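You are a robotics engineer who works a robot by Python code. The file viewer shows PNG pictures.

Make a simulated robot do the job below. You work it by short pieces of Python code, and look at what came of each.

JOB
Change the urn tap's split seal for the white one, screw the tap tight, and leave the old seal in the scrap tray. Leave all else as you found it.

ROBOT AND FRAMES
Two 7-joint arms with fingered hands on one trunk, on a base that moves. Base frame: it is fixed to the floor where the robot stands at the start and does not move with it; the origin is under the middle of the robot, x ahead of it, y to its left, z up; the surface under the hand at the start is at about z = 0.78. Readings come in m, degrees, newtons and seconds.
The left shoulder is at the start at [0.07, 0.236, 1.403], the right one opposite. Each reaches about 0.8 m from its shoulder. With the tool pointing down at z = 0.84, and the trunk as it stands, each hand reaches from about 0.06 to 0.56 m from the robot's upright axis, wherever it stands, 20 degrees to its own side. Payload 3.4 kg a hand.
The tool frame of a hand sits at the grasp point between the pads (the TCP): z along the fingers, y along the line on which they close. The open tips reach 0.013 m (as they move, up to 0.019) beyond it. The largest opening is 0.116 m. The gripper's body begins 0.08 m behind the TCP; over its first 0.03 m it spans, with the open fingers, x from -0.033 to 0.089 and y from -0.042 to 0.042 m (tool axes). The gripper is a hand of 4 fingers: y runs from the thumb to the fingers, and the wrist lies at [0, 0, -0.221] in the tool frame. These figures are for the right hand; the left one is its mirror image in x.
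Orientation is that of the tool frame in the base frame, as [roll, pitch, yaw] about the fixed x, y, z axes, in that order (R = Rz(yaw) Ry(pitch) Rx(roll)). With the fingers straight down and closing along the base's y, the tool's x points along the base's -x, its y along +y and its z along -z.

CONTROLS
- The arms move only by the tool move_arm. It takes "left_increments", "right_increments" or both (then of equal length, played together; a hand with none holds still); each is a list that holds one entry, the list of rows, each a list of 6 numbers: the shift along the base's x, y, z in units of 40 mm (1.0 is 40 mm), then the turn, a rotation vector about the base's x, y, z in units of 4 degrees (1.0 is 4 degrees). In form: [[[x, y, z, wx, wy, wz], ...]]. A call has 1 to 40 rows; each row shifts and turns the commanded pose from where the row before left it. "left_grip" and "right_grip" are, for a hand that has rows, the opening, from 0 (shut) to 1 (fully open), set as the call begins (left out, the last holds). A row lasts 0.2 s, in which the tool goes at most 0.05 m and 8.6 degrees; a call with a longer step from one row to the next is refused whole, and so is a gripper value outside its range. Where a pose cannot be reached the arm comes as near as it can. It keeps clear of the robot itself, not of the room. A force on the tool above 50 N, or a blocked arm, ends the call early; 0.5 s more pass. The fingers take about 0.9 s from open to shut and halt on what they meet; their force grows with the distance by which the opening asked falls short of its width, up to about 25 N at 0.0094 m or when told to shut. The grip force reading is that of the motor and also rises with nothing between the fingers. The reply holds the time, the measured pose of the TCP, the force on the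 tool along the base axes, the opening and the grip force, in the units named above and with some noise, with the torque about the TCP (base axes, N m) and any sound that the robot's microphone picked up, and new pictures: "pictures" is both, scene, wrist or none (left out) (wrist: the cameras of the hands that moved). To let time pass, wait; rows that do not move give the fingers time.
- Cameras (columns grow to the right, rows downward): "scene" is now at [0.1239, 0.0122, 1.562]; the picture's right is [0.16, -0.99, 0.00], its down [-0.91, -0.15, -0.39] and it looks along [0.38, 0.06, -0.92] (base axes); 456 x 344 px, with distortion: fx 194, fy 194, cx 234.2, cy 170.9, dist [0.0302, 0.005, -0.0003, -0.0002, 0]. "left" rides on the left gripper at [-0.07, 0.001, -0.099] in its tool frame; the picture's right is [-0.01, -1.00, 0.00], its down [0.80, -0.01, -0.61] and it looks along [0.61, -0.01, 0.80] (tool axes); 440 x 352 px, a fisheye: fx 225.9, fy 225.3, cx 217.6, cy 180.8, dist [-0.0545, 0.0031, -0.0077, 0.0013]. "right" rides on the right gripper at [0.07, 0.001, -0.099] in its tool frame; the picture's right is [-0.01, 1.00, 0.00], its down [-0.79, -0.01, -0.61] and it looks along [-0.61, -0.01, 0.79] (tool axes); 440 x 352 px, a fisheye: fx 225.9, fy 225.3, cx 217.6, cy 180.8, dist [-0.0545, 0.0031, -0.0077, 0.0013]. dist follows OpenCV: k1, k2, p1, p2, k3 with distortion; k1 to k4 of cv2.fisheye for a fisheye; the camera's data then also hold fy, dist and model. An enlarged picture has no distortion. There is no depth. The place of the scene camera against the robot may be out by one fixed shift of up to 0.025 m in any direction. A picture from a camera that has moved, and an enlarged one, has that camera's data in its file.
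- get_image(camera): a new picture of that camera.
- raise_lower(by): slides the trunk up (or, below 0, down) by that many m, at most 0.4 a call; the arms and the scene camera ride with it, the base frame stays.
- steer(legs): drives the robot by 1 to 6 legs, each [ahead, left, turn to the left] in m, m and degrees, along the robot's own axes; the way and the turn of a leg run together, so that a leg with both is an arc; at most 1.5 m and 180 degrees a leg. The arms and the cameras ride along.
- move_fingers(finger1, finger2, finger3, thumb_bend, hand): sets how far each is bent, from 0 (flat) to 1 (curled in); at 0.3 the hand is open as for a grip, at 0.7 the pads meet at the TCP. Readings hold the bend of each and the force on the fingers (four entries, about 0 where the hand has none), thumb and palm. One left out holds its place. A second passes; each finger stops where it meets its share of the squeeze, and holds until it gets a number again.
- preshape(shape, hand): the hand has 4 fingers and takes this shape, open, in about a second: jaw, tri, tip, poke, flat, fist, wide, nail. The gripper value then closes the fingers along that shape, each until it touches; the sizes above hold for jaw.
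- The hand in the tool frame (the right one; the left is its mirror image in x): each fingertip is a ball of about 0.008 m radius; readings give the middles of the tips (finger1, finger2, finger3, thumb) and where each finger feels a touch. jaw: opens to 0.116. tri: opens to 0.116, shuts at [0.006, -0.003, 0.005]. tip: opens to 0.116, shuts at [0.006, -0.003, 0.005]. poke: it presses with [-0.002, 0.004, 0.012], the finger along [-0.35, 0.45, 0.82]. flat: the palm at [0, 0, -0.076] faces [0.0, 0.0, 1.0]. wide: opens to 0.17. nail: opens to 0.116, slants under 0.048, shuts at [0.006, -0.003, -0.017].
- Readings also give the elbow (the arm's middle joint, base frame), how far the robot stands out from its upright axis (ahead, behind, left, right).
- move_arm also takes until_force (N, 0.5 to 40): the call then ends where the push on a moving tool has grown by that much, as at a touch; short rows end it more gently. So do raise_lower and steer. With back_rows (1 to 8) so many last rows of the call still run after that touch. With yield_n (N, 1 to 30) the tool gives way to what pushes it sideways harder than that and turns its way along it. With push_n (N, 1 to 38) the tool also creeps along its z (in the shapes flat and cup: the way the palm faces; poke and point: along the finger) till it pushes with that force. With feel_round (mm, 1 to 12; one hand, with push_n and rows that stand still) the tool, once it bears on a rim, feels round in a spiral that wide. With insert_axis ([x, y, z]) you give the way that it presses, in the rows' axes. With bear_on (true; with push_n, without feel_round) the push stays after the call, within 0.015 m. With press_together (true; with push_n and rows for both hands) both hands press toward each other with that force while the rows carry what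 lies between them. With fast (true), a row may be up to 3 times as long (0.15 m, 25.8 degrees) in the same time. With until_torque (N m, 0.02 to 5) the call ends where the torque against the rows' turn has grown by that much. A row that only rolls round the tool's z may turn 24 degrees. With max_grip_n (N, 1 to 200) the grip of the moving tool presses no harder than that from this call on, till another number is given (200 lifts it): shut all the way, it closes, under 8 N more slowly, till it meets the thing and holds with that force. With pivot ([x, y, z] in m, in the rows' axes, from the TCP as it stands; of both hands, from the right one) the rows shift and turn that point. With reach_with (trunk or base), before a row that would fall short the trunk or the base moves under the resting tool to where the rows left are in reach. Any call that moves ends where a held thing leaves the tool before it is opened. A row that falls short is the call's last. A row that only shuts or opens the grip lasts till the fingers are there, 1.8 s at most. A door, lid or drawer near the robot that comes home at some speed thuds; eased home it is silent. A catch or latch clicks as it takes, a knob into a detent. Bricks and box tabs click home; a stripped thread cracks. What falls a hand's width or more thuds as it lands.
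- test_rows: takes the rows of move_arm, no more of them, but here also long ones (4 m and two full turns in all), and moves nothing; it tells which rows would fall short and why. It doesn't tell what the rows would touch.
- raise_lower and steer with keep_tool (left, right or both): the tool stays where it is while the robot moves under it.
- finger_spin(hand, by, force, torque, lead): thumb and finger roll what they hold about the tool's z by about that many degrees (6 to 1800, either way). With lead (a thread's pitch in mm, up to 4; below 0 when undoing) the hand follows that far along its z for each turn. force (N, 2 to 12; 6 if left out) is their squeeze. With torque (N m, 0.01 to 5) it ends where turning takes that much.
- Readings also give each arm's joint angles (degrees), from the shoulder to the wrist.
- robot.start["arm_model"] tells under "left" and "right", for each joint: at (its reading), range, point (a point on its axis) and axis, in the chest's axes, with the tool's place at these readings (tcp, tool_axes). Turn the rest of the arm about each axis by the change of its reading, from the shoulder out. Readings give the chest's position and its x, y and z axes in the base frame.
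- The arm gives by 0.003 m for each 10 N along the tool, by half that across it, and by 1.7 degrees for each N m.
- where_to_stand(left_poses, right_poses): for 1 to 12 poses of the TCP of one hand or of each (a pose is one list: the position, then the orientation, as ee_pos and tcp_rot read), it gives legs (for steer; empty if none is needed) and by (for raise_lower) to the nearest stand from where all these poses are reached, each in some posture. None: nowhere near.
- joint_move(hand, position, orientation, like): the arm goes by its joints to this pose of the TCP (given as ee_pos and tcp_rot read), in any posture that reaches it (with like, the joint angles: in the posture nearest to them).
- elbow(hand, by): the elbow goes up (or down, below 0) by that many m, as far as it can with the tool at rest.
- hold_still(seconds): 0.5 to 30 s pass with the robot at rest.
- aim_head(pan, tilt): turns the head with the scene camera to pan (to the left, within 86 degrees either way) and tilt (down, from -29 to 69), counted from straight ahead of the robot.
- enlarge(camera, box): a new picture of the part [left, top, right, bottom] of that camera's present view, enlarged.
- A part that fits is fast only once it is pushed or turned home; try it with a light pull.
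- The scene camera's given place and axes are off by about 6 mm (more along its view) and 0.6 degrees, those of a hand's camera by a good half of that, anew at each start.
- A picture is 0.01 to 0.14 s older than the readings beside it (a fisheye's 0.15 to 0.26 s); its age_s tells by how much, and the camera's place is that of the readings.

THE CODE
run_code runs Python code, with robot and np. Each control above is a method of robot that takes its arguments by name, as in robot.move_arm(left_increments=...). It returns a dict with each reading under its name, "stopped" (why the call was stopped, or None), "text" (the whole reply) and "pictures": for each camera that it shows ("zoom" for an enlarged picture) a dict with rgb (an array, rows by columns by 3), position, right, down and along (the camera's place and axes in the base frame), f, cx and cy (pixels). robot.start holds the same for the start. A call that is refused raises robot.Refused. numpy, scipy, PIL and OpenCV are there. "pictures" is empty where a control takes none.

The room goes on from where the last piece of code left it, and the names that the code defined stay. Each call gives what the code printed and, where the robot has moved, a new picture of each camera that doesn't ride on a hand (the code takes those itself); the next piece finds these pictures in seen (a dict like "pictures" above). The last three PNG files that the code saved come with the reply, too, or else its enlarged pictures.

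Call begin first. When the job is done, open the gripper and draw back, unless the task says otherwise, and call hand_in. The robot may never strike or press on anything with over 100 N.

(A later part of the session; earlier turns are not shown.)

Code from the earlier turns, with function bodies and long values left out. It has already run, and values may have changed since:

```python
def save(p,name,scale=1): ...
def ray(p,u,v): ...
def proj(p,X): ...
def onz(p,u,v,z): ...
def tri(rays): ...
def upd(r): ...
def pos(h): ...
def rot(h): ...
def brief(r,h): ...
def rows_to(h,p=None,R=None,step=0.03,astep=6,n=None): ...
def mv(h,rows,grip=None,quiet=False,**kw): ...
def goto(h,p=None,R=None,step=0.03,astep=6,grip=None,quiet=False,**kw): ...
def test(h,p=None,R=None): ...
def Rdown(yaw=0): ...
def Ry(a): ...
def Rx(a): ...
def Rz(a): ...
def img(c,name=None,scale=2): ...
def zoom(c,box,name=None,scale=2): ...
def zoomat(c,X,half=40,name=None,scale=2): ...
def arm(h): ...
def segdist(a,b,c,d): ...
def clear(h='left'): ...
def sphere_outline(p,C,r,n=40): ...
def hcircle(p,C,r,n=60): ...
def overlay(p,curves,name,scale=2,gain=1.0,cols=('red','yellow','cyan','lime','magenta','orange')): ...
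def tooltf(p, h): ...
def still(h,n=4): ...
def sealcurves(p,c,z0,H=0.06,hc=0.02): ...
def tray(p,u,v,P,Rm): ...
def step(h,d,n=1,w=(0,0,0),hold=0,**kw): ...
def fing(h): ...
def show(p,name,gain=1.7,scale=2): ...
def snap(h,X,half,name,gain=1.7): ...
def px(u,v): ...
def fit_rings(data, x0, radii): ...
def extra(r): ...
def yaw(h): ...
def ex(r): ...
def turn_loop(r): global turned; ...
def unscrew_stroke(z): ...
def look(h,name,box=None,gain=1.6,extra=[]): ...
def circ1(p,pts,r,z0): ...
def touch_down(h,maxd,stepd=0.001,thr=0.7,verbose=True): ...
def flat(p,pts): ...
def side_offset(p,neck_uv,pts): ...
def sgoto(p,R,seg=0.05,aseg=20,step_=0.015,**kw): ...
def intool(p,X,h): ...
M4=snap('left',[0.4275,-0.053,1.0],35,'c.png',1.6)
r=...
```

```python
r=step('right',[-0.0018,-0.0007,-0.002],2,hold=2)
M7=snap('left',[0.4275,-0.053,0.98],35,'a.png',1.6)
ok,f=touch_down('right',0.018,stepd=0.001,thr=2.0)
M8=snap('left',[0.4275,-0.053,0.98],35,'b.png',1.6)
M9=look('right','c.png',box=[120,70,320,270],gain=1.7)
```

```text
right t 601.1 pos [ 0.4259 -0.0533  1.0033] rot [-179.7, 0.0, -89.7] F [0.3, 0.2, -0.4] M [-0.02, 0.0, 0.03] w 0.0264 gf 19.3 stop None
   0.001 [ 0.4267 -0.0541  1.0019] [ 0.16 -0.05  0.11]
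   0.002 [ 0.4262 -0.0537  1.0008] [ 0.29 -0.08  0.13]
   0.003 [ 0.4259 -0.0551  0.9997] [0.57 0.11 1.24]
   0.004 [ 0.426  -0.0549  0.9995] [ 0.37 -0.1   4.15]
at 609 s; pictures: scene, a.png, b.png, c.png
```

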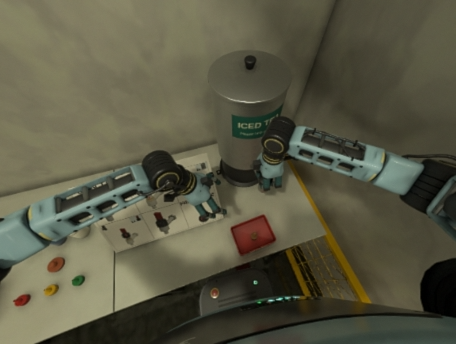

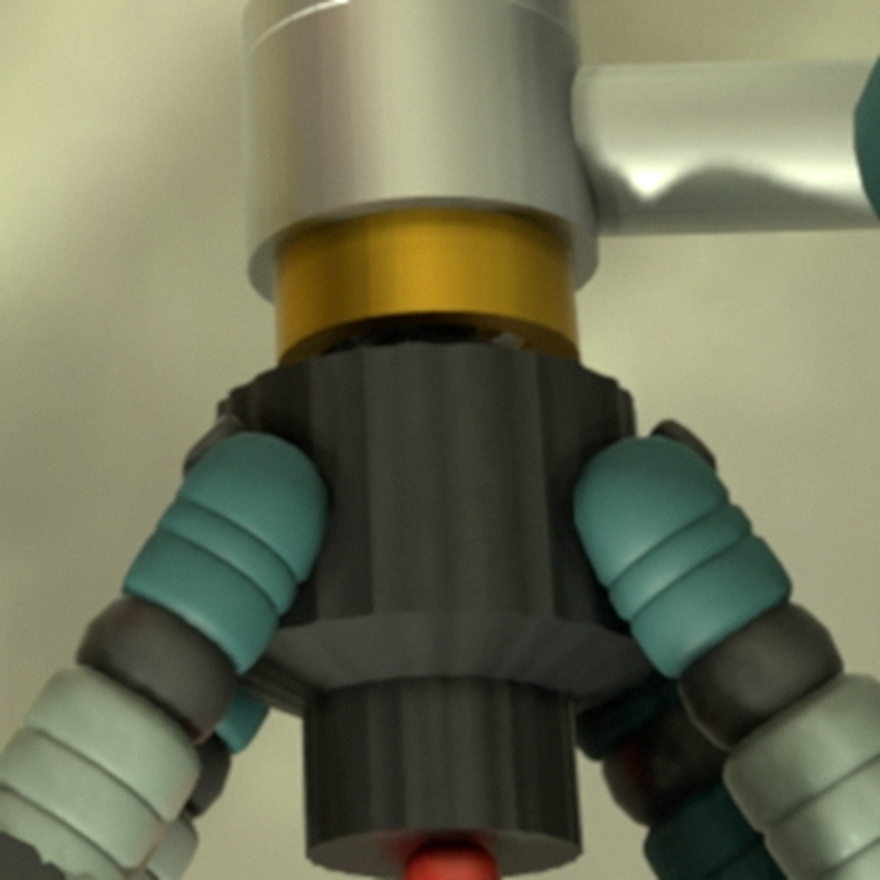

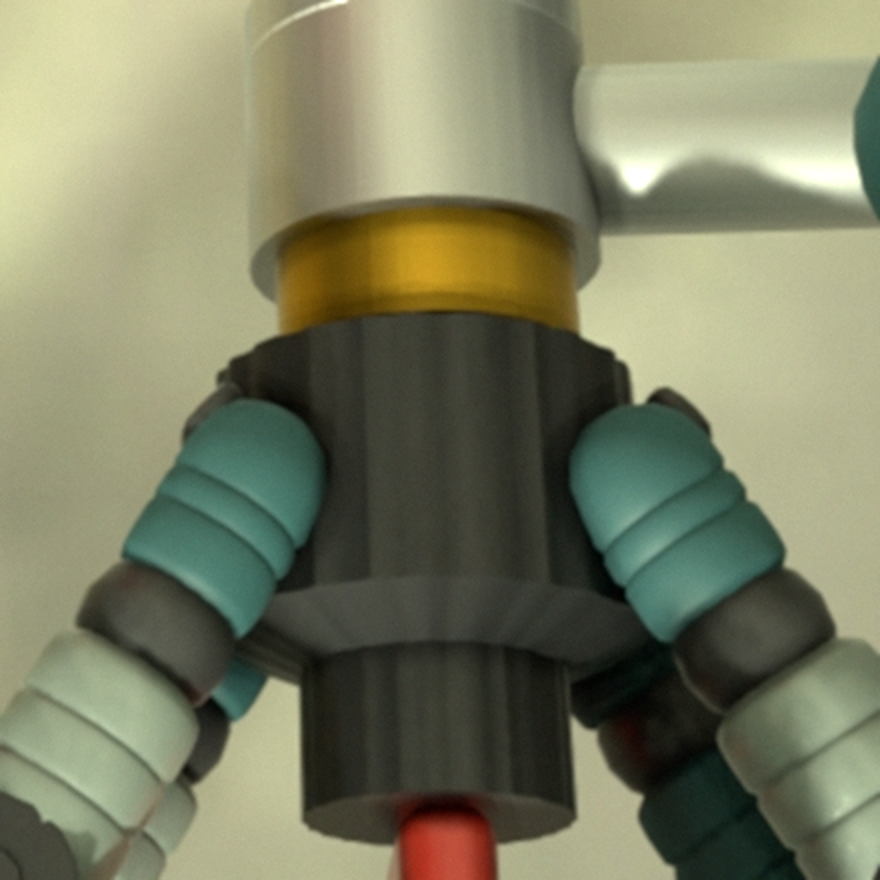

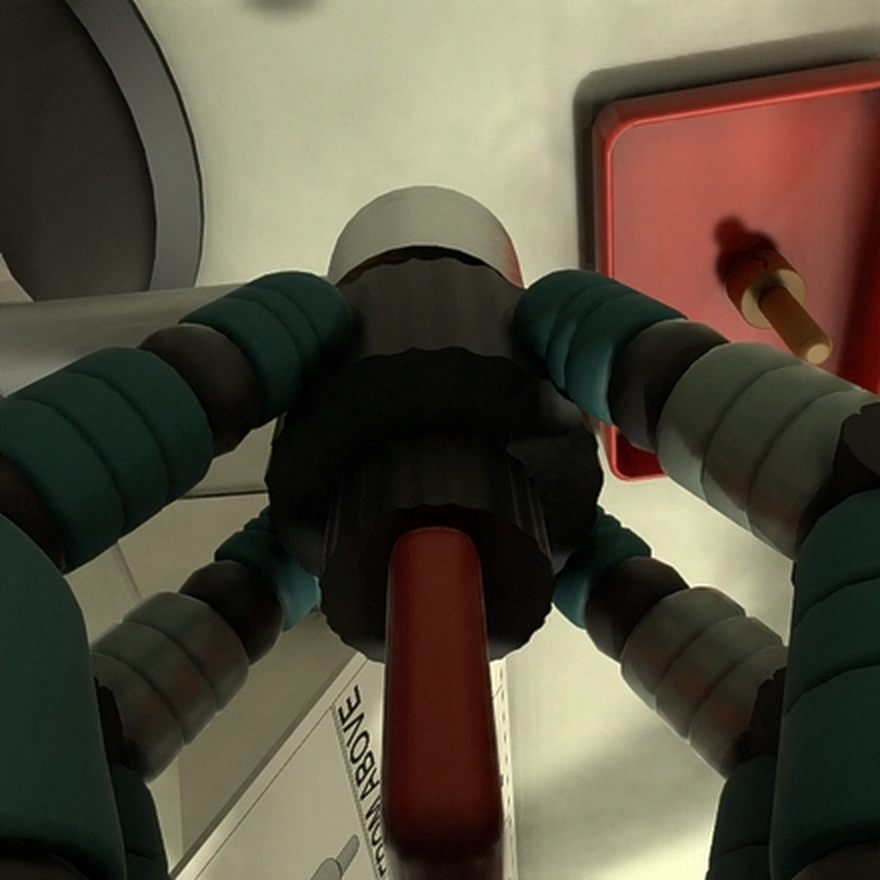

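```python
r=step('right',[0,0,0.003],2,hold=2)
r=step('right',[0.0014,0.0003,0],2,hold=2)
ok,f=touch_down('right',0.014,stepd=0.001,thr=2.0)
M8=snap('left',[0.4275,-0.053,0.98],35,'b.png',1.6)
M9=look('right','c.png',box=[170,80,270,180],gain=2.2)
show(zoomat('scene',[0.4275,-0.07,0.98],18),'a.png',1.8)
```

```text
right t 610.9 pos [ 0.4264 -0.0537  1.0019] rot [-179.6, 0.0, -89.8] F [0.3, -0.2, -0.7] M [0.0, -0.01, -0.02] w 0.0264 gf 19.8 stop None
right t 612.4 pos [ 0.4291 -0.0533  1.0027] rot [-179.6, 0.0, -89.8] F [0.0, 0.0, -0.7] M [0.0, -0.01, 0.02] w 0.0264 gf 19.8 stop None
   0.001 [ 0.4294 -0.0525  1.0014] [-0.27 -0.17 -0.11]
   0.002 [ 0.4289 -0.0528  1.0001] [-0.07 -0.12  0.44]
   0.003 [ 0.429  -0.0533  1.    ] [-0.31  0.25  2.  ]
   0.004 [ 0.4291 -0.0531  0.9997] [-0.08 -0.19  6.29]
at 621 s; pictures: scene, b.png, c.png, a.png
```

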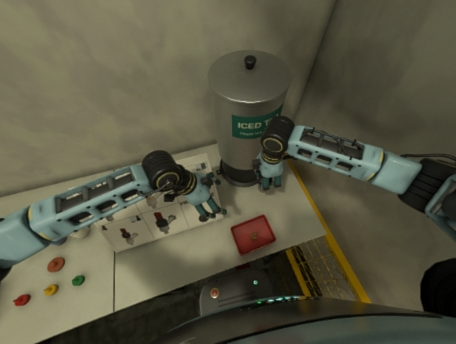

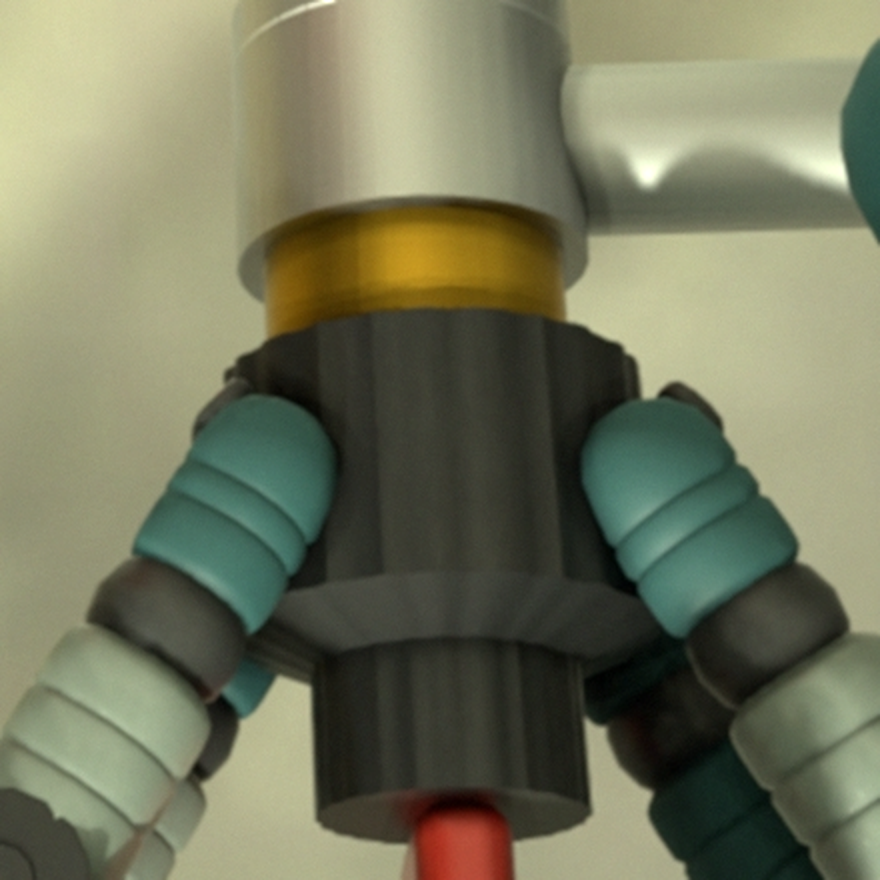

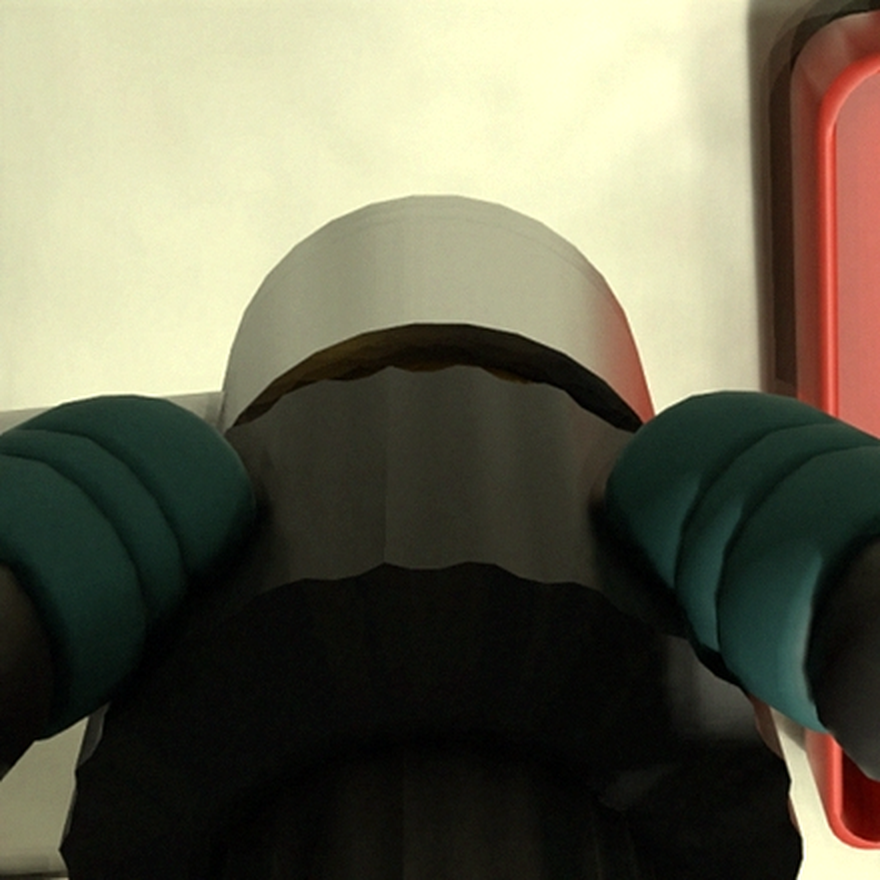

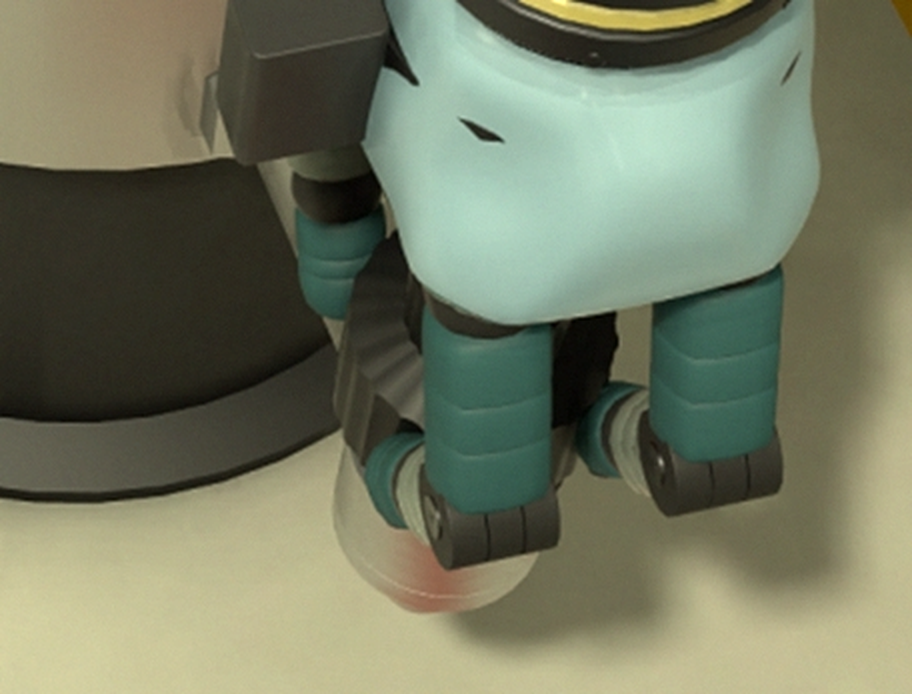

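```python
def near_edge_z(p,uv,C,r):
    o,d=ray(p,*px(*uv)); 
    a=d[:2]@d[:2]; b=2*(o[:2]-C)@d[:2]; c=(o[:2]-C)@(o[:2]-C)-r*r
    t=(-b-np.sqrt(b*b-4*a*c))/(2*a); return (o+t*d)
Cn=onz(M4,*px(410,190),0.9745); print(Cn)
cb=circ1(M8,[(239,272),(280,222),(410,196),(540,220),(588,265)],0.0206,0.9624); print('shoulder',cb)
print('ring bottom',near_edge_z(M8,(430,309),cb[:2],0.0237)[2]-cb[2]+0.9624,'ring top',near_edge_z(M8,(450,572),cb[:2],0.0237)[2]-cb[2]+0.9624)
cb7=circ1(M7,[(249,272),(290,222),(420,196),(550,220),(598,265)],0.0206,0.9624)
print('neck top',near_edge_z(M7,(430,313),cb7[:2],0.0174)[2]-cb7[2]+0.9624)
cs=circ1(M9,[(240,420),(330,346),(440,323),(560,350),(640,420)],0.0206,0.9624); print('shoulder from right cam',cs, intool(M9,cs,'right'))
cr=circ1(M9,[(62,850),(78,765),(270,590),(385,563),(490,563),(590,587),(788,770),(802,850)],0.0239,1.005); print('ring top',cr,intool(M9,cr,'right'))
```

```text
[ 0.428  -0.0509  0.9745]
shoulder [ 0.4293 -0.0639  0.9578]
ring bottom 0.9770589225517078 ring top 1.0061492286518772
neck top 0.9750178523449546
shoulder from right cam [ 0.4264 -0.0536  0.96  ] [-0.001   0.0015  0.0395]
ring top [ 0.4271 -0.0536  1.0074] [-0.0009  0.0004 -0.0079]
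at 621 s; pictures: none, as the robot has not moved
```

```python
e1=onz(M9,*px(440,323),0.9624); e2=onz(M9,*px(440,366),0.977); print('bonnet y offset mm',((e2[1]+0.0239)-(e1[1]+0.0206))*1000)
r=step('right',[0,0,0.004],2,hold=1)
r=step('right',[0,0,0.06],8,hold=2); ex(r)
N1=look('right','a.png',box=[180,70,260,150],gain=1.8)
N2=snap('left',[0.4275,-0.053,0.99],25,'b.png',1.5)
N3=zoomat('scene',[0.4275,-0.065,0.98],14); show(N3,'c.png',1.6)
```

```text
bonnet y offset mm 1.1265164315717515
right t 622.0 pos [ 0.4294 -0.0538  1.002 ] rot [-179.6, 0.0, -89.8] F [-0.2, 0.5, -0.7] M [0.03, 0.02, 0.05] w 0.0264 gf 19.9 stop None
right t 624.7 pos [ 0.4261 -0.0533  1.0622] rot [179.9, -0.2, -89.9] F [0.4, -0.3, 0.2] M [0.01, 0.03, 0.0] w 0.0264 gf 20.4 stop None
at 625 s; pictures: scene, a.png, b.png, c.png
```

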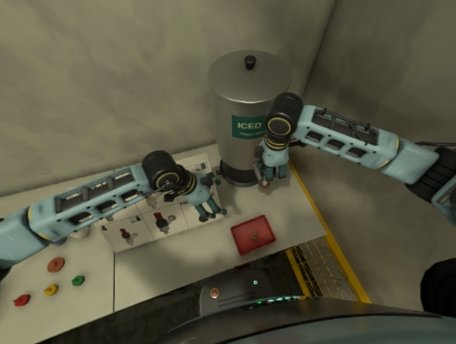

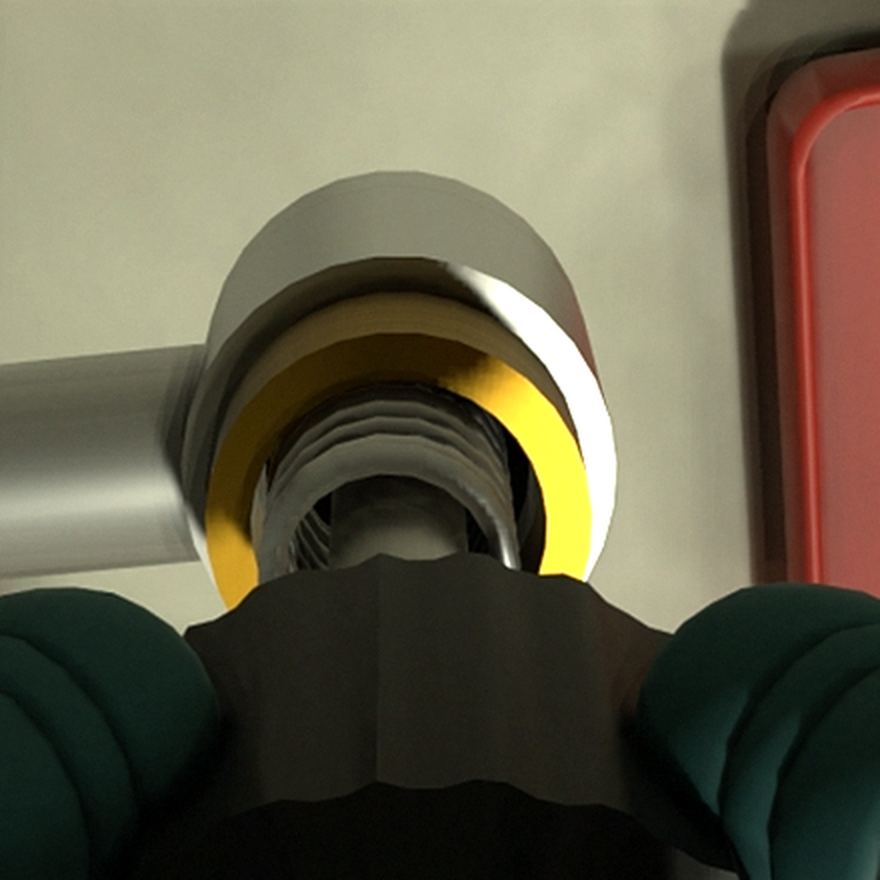

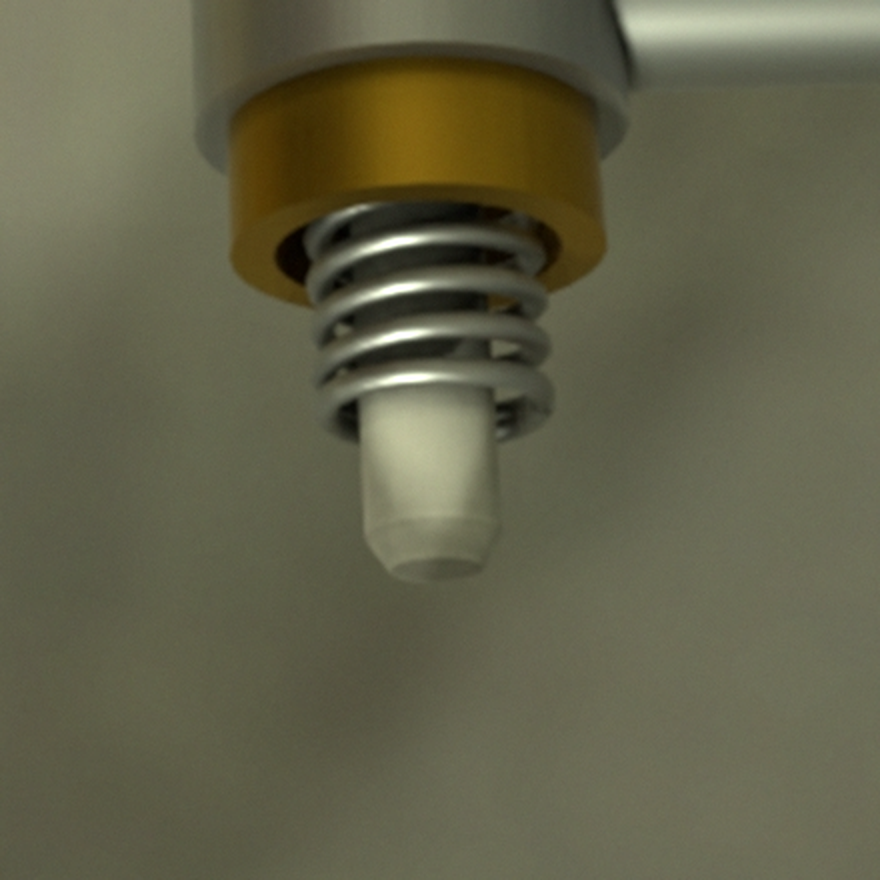

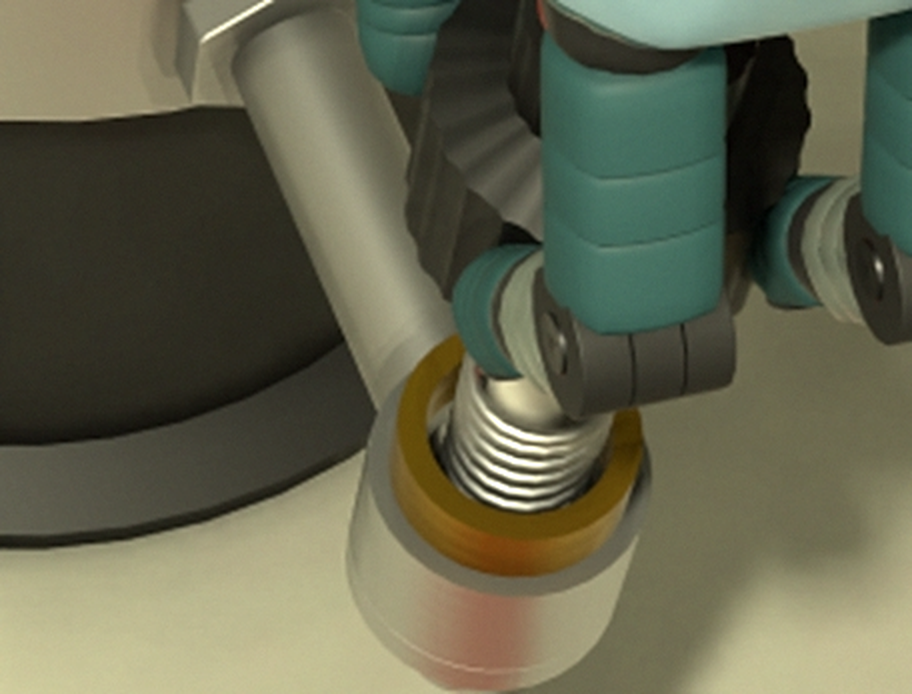

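```python
r=goto('right',[0.428,-0.056,1.03],Rdown(90),step=0.006,until_force=2.5); ex(r)
r=goto('right',[0.428,-0.056,1.003],Rdown(90),step=0.003,until_force=2.5); ex(r)
r=mv('right',[[0]*6]*2,quiet=True)
M8=snap('left',[0.4275,-0.053,0.98],35,'b.png',1.6)
M9=look('right','c.png',box=[170,80,270,180],gain=2.2)
```

```text
right t 626.7 pos [ 0.4304 -0.0569  1.0306] rot [179.9, -0.3, -89.9] F [-0.2, 0.3, 0.1] M [0.02, 0.03, 0.01] w 0.0269 gf 20.0 stop None
right t 629.4 pos [ 0.4284 -0.0558  1.0026] rot [179.9, 0.2, -89.9] F [1.3, 0.4, -0.6] M [0.0, 0.01, 0.01] w 0.0269 gf 20.4 stop None
at 631 s; pictures: scene, b.png, c.png
```

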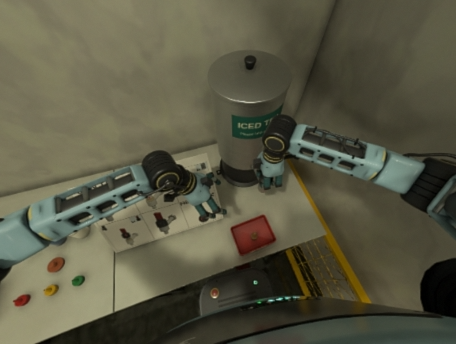

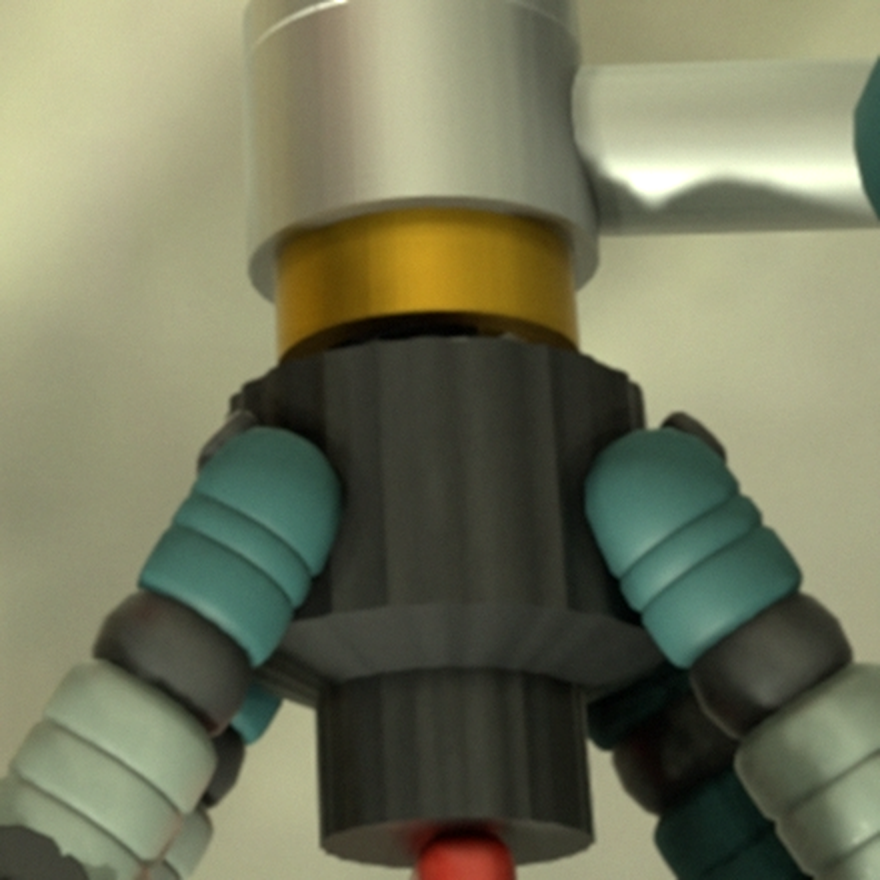

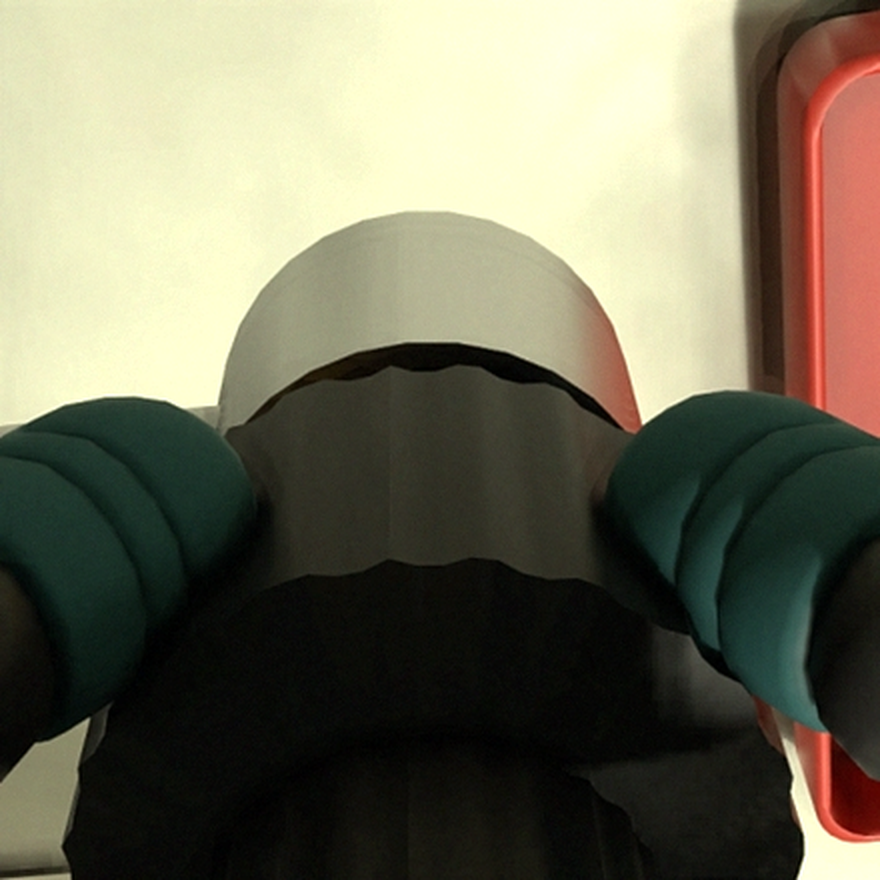

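```python
e1=onz(M9,*px(440,342),0.9624); e2=onz(M9,*px(440,366),0.980); print('bonnet y offset mm',((e2[1]+0.0239)-(e1[1]+0.0206))*1000)
ok,f=touch_down('right',0.014,stepd=0.001,thr=2.0)
M8=snap('left',[0.4275,-0.053,0.98],35,'b.png',1.6)
M9=look('right','c.png',box=[170,80,270,180],gain=2.2)
```

```text
bonnet y offset mm -1.6390986299946662
   0.001 [ 0.4279 -0.0554  1.0011] [-0.31 -0.06 -0.18]
   0.002 [ 0.4283 -0.0553  1.0017] [-0.22 -0.08 -0.14]
   0.003 [ 0.4271 -0.0543  0.9991] [-0.35  0.21 -0.34]
   0.004 [ 0.4278 -0.0542  0.9982] [-0.1   0.2  -0.29]
   0.005 [ 0.4271 -0.0566  0.997 ] [-0.15  0.03 -0.06]
   0.006 [ 0.4273 -0.0567  0.9965] [-0.4  -0.35  3.26]
at 642 s; pictures: scene, b.png, c.png
```

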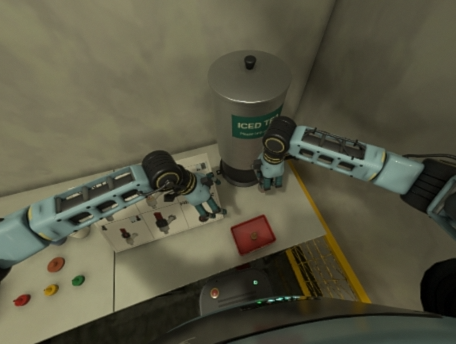

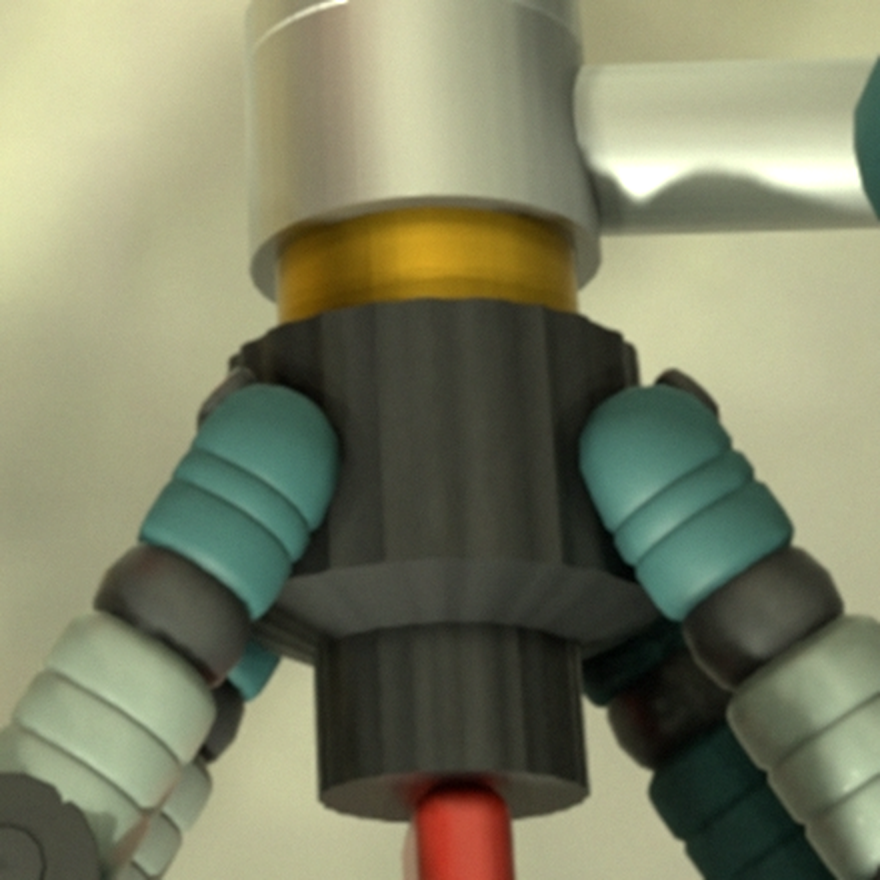

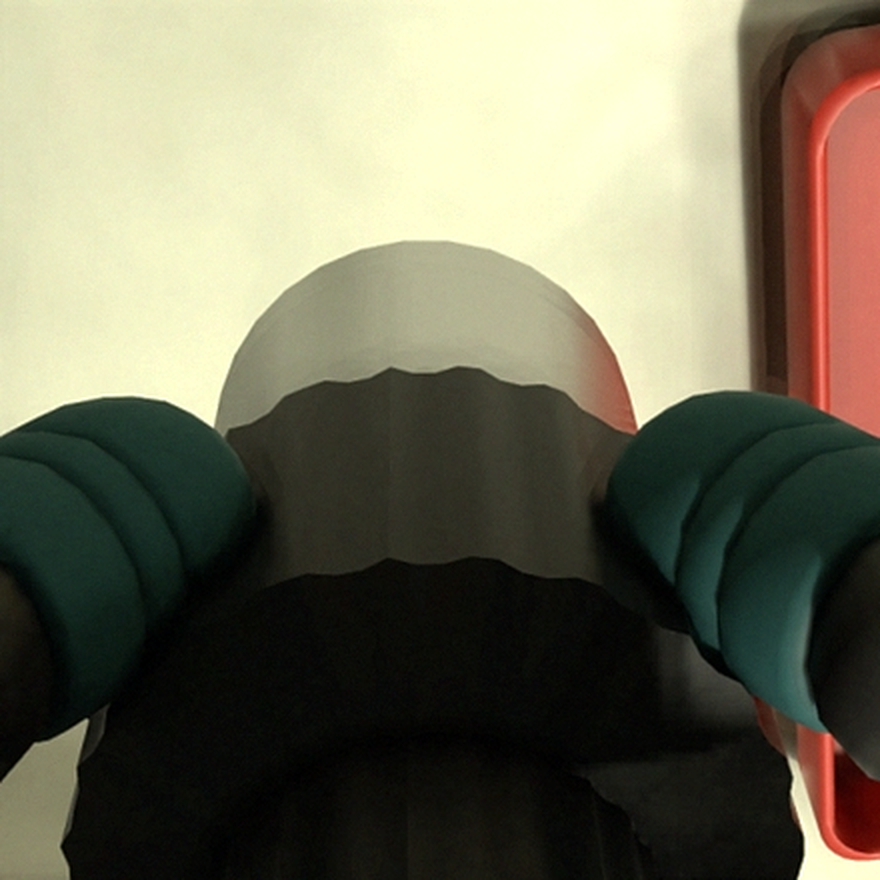

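```python
r=step('right',[0,0,0.0006],1,hold=4,quiet=True); print(pos('right'),r['right_mean force'])
for i in range(4):
    r=step('right',[-0.0001,0.0006,0],1,hold=4,quiet=True); print(pos('right'),r['right_mean force']); ex(r)
M9=look('right','a.png',box=[170,80,270,180],gain=2.2)
ok,f=touch_down('right',0.009,stepd=0.001,thr=2.0)
M8=snap('left',[0.4275,-0.053,0.98],35,'b.png',1.6)
M9=look('right','c.png',box=[170,80,270,180],gain=2.2)
```

```text
[ 0.4274 -0.0567  0.9966] [-0.11, -0.05, 1.87]
[ 0.4291 -0.0559  0.997 ] [-0.26, -1.11, 2.1]
[ 0.4274 -0.0542  0.997 ] [0.15, 0.02, -0.08]
[ 0.4274 -0.0542  0.997 ] [0.05, -0.17, -0.28]
[ 0.4278 -0.0531  0.9963] [0.0, 0.29, -0.31]
   0.001 [ 0.4273 -0.0528  0.9948] [-0.31 -0.16  0.11]
   0.002 [ 0.4261 -0.0525  0.9931] [ 0.22 -0.18  0.31]
   0.003 [ 0.4281 -0.0536  0.9916] [ 1.15 -0.9  -1.12]
   0.004 [ 0.4281 -0.0536  0.9915] [-0.04 -0.3   1.64]
   0.005 [ 0.4281 -0.0536  0.9915] [-0.18 -0.24  2.02]
at 661 s; pictures: scene, a.png, b.png, c.png
```

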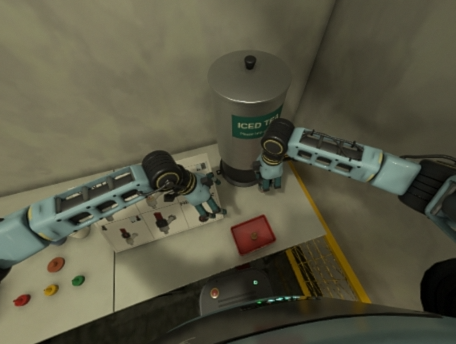

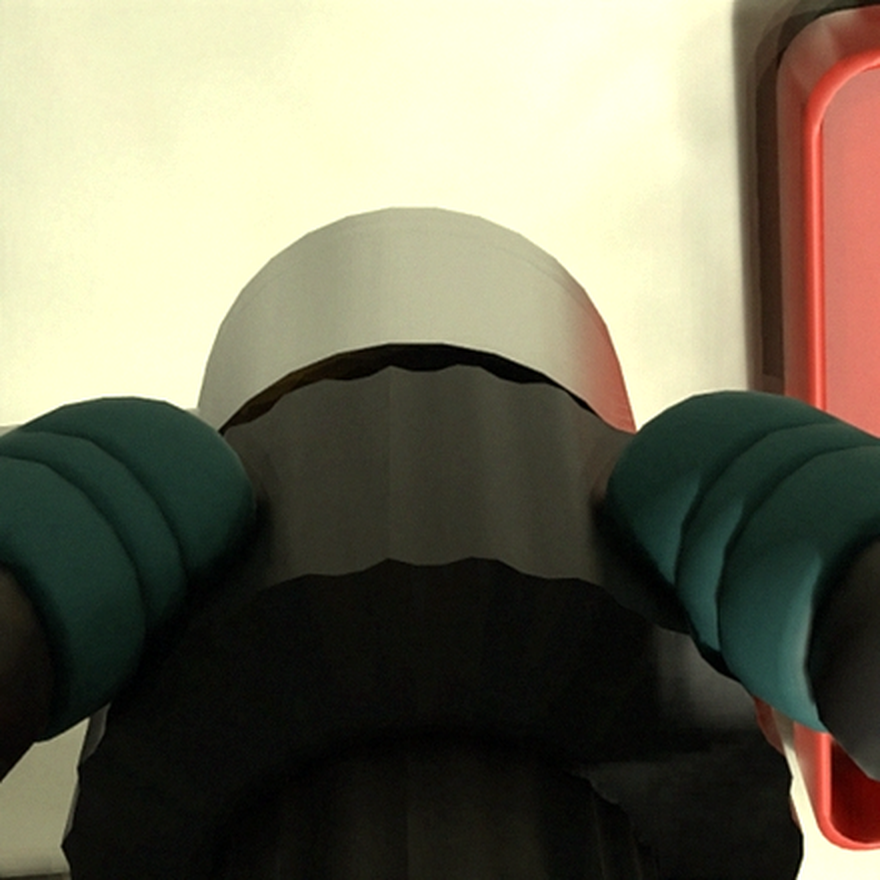

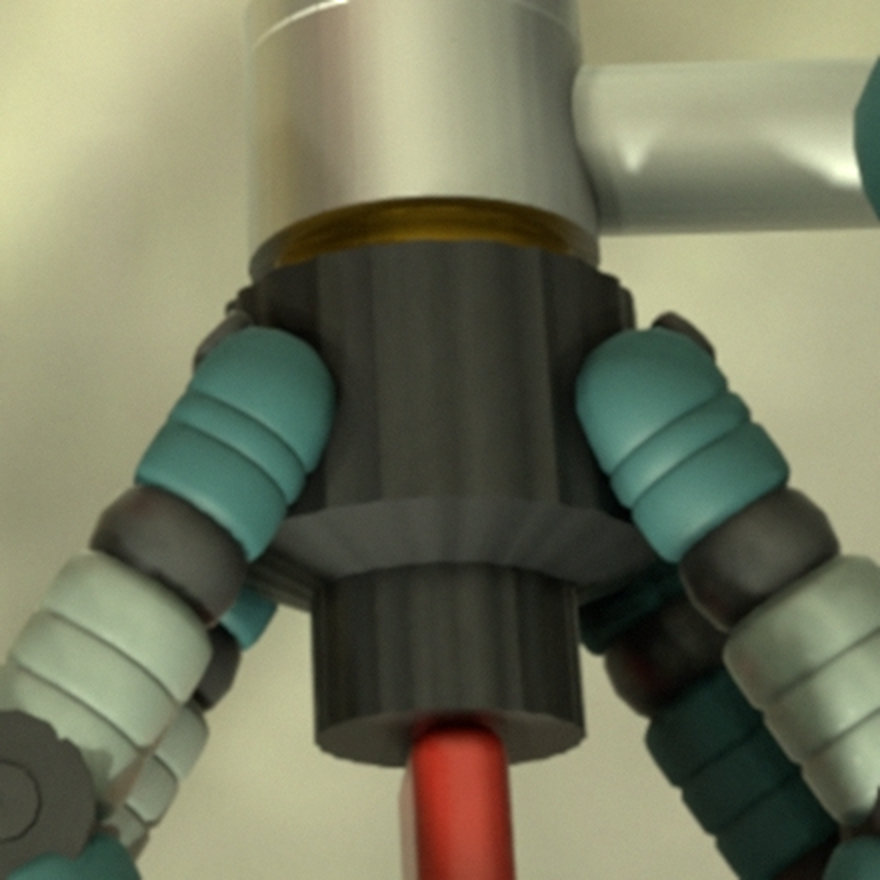

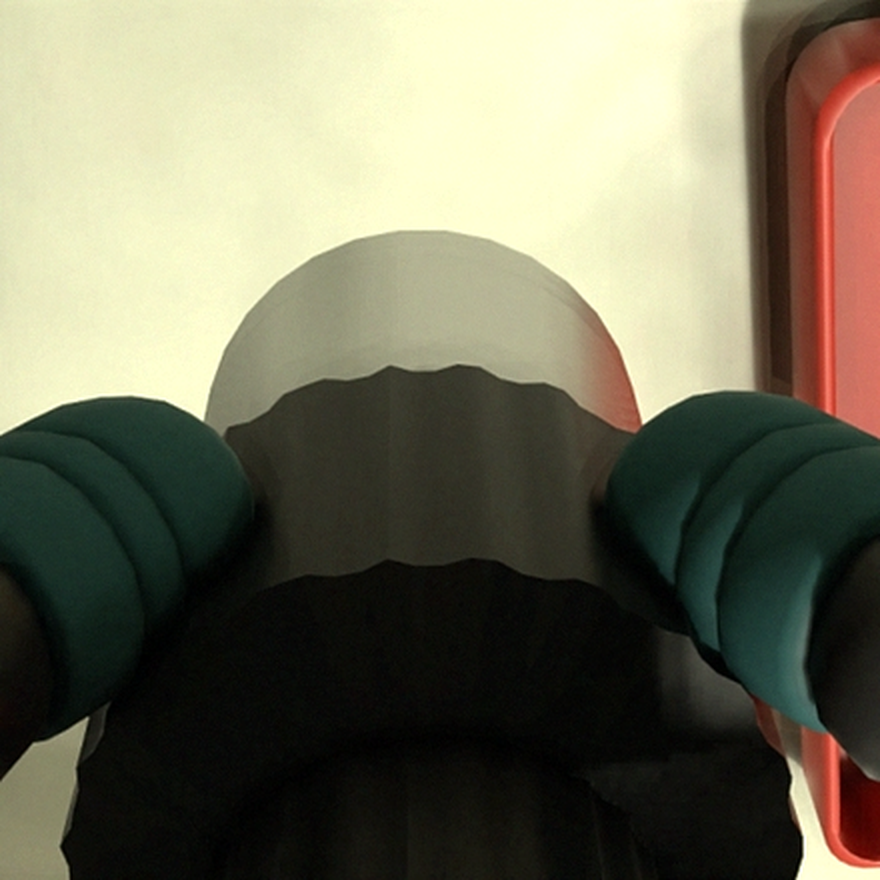

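```python
on=0
def screw_loop(n,deg=20,tq=0.8,pitch=0.002):
    global on
    r=mv('right',[[0]*6]*3,quiet=True)
    for i in range(n):
        f=np.array(r['right_mean force']) if 'right_mean force' in r else np.zeros(3)
        dz=-pitch*deg/360-(0.0004 if f[2]<1 else 0)+(0.0004 if f[2]>5 else 0)
        dxy=np.where(np.abs(f[:2])>2,np.sign(f[:2])*0.0003,0)
        y0=yaw('right')
        r=step('right',[dxy[0],dxy[1],dz],3,w=(0,0,-deg),hold=3,until_torque=tq,quiet=True); on+=y0-yaw('right')
        print('   on',round(on),'yaw',round(yaw('right'),1),pos('right'),r.get('right_mean force'),r['right_moment']); ex(r)
        if r['stopped']: return True
    return False
st=screw_loop(9)
for i in range(3):
    r=step('right',[0,0,0.001],1,hold=3,quiet=True); print('pull',pos('right'),r['right_mean force'])
    if r['right_mean force'][2]<-3: break
M8=snap('left',[0.4275,-0.053,0.98],35,'b.png',1.6); arm('right')
```

```text
on 20 yaw 70.2 [ 0.4279 -0.0536  0.9914] [-0.84, -0.51, 1.53] [0.03, 0.05, 0.03]
   on 40 yaw 50.1 [ 0.4278 -0.0536  0.9908] [1.18, -2.9, 1.73] [-0.01, -0.02, 0.02]
   on 60 yaw 29.7 [ 0.4277 -0.0535  0.9908] [-2.92, -0.43, 0.04] [-0.01, 0.03, 0.05]
   on 80 yaw 9.9 [ 0.4276 -0.0532  0.9906] [-3.35, 0.25, 1.57] [-0.02, 0.03, 0.03]
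   on 100 yaw -10.2 [ 0.4261 -0.0523  0.9907] [-0.65, -0.05, 1.3] [-0.01, 0.05, 0.05]
   on 120 yaw -30.2 [ 0.4262 -0.0521  0.9906] [-2.57, 1.79, 0.51] [-0.02, 0.01, 0.01]
   on 140 yaw -49.8 [ 0.4263 -0.0519  0.9905] [0.26, 1.95, 1.14] [0.01, -0.01, 0.03]
   on 160 yaw -69.7 [ 0.4276 -0.0526  0.9911] [-2.02, 0.54, 1.5] [0.01, -0.03, 0.04]
   on 180 yaw -90.0 [ 0.4276 -0.0526  0.991 ] [2.81, 1.36, 0.97] [-0.01, -0.06, 0.06]
pull [ 0.4275 -0.0526  0.9911] [3.35, 3.03, -1.0]
pull [ 0.4275 -0.0526  0.9912] [3.49, 2.32, -3.15]
  joints [11.6, 16.8, -25.8, 101.0, 20.6, -103.7, 28.2] elbow [0.1534, -0.1875, 1.1652] out [0.481, 0.263, 0.437, 0.37] chest [0.0123, 0.1194, 1.4225]
at 682 s; pictures: scene, b.png
```

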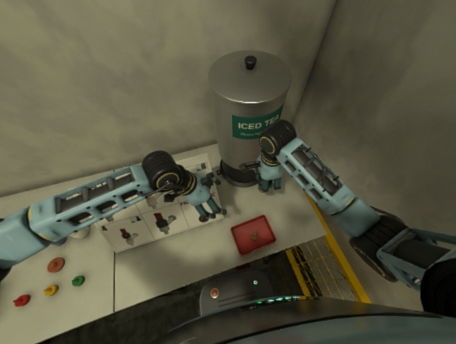

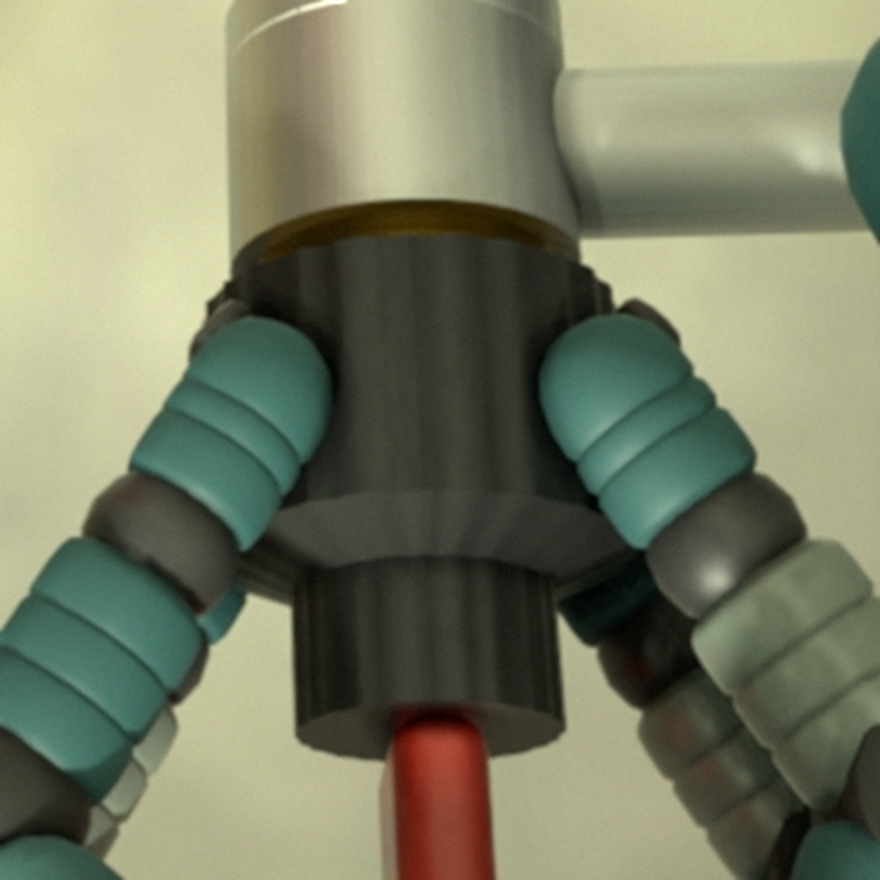

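```python
def regrip(y0=90,force=20):
    r=mv('right',[[0]*6]*5,grip=0.45,quiet=True); ex(r)
    r=step('right',[0,0,0],18,w=(0,0,y0-yaw('right')),until_force=4,quiet=True); ex(r)
    if r['stopped']: return False
    r=goto('right',[0.4273,-0.0531,0.9925-0.002*on/360],Rdown(y0),quiet=True)
    r=mv('right',[[0]*6]*8,grip=0,max_grip_n=force); print('  ff',r['right_finger forces'],'elbow',r['right_elbow'])
    return True
r=step('right',[0.0003,0.0003,-0.0012],1,hold=1,quiet=True)
for k in range(4):
    if not regrip(): break
    if screw_loop(6,deg=30,tq=0.5): break
M8=snap('left',[0.4275,-0.053,0.98],35,'b.png',1.6); arm('right')
```

```text
right t 693.2 pos [ 0.4276 -0.0526  0.9919] rot [-180.0, 0.2, -90.0] F [1.1, 0.8, -1.2] M [0.02, 0.0, 0.03] w 0.0266 gf 14.1 stop None
  ff [13.5, 14.5, 13.4, 0.0, 14.0, 0.0] elbow [0.218, -0.2739, 1.2439]
   on 210 yaw 59.7 [ 0.4282 -0.0525  0.9903] [2.29, 1.77, 0.07] [0.0, 0.01, 0.05]
   on 240 yaw 30.0 [ 0.4279 -0.0529  0.99  ] [2.33, -0.02, -0.14] [-0.06, 0.0, 0.03]
   on 270 yaw -0.2 [ 0.429  -0.0537  0.9915] [-0.7, -2.69, 0.28] [-0.06, 0.02, 0.04]
   on 300 yaw -30.1 [ 0.4285 -0.0539  0.9915] [-1.31, -0.86, 0.3] [0.0, 0.05, 0.0]
   on 330 yaw -60.1 [ 0.427  -0.0541  0.9908] [-3.96, -0.02, 0.83] [0.0, 0.04, 0.01]
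   on 360 yaw -90.2 [ 0.4266 -0.0538  0.9907] [-3.44, -0.66, 1.07] [0.04, 0.02, 0.04]
right t 715.0 pos [ 0.4272 -0.053   0.9893] rot [179.7, 0.2, -90.1] F [1.3, -1.0, -0.5] M [0.02, 0.03, -0.01] w 0.0257 gf 20.4 stop None
  ff [16.4, 17.8, 16.6, 0.0, 17.7, 0.1] elbow [0.2207, -0.276, 1.2488]
   on 390 yaw 60.2 [ 0.4268 -0.0531  0.9891] [0.13, 0.08, 0.03] [0.02, 0.05, 0.03]
   on 420 yaw 30.0 [ 0.4265 -0.0534  0.9898] [-1.37, 0.5, 0.76] [0.03, -0.01, 0.02]
   on 450 yaw -0.0 [ 0.4262 -0.0532  0.9896] [-0.2, 1.89, 0.87] [0.07, -0.02, 0.03]
   on 480 yaw -30.1 [ 0.4271 -0.0523  0.9885] [0.06, 2.44, 1.0] [0.0, -0.04, 0.04]
   on 510 yaw -60.0 [ 0.4268 -0.053   0.9882] [-0.74, -0.37, 1.21] [0.0, -0.04, 0.05]
   on 540 yaw -90.0 [ 0.4273 -0.0528  0.9881] [-1.98, 1.99, 0.89] [-0.03, -0.03, 0.04]
right t 736.7 pos [ 0.4292 -0.0535  0.9897] rot [180.0, 0.1, -90.0] F [-0.8, 1.3, -0.1] M [0.03, 0.03, 0.01] w 0.0264 gf 20.4 stop None
  ff [18.1, 18.1, 15.6, 0.0, 14.6, 0.1] elbow [0.2209, -0.2751, 1.2489]
   on 570 yaw 59.9 [ 0.4272 -0.0535  0.9894] [-1.95, -2.52, 3.41] [-0.02, 0.03, 0.05]
   on 600 yaw 29.7 [ 0.4269 -0.0539  0.9893] [-4.24, -1.81, 1.74] [0.04, 0.03, 0.03]
   on 630 yaw -0.3 [ 0.4272 -0.0543  0.9881] [-2.21, -2.4, 4.21] [0.0, 0.01, 0.05]
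   on 660 yaw -30.3 [ 0.4269 -0.0538  0.988 ] [-3.65, -0.47, 1.67] [-0.01, 0.01, 0.05]
   on 690 yaw -60.1 [ 0.426  -0.0531  0.9895] [-2.41, 2.05, 3.54] [0.0, -0.03, 0.05]
   on 720 yaw -90.2 [ 0.4259 -0.0523  0.9886] [-1.46, 4.17, 3.33] [0.05, -0.02, -0.03]
right t 759.3 pos [ 0.4286 -0.0519  0.9872] rot [-179.9, 0.4, -89.7] F [0.1, -0.7, 1.0] M [0.0, 0.05, 0.03] w 0.0265 gf 18.7 stop None
  ff [18.0, 17.8, 17.3, 0.0, 17.7, 0.1] elbow [0.2222, -0.276, 1.2469]
   on 751 yaw 60.0 [ 0.4286 -0.0522  0.9868] [1.43, -0.76, 1.08] [0.02, -0.04, 0.03]
   on 781 yaw 29.9 [ 0.4286 -0.0524  0.9868] [1.68, -1.8, -0.13] [-0.01, 0.0, 0.08]
   on 811 yaw -0.1 [ 0.4274 -0.0531  0.987 ] [2.35, -1.88, 1.4] [-0.02, 0.03, 0.04]
   on 840 yaw -29.8 [ 0.4274 -0.0533  0.9871] [0.07, -0.24, 0.19] [0.0, 0.08, 0.06]
   on 871 yaw -59.9 [ 0.4272 -0.0532  0.9867] [-0.63, -2.2, 1.66] [0.01, 0.13, 0.03]
   on 901 yaw -90.0 [ 0.427  -0.0531  0.9865] [-1.46, -2.14, 1.34] [0.01, 0.08, 0.04]
  joints [12.7, 18.1, -27.6, 99.8, 22.1, -102.5, 29.5] elbow [0.157, -0.1898, 1.1723] out [0.48, 0.263, 0.436, 0.378] chest [0.0095, 0.1177, 1.4225]
at 770 s; pictures: scene, b.png
```

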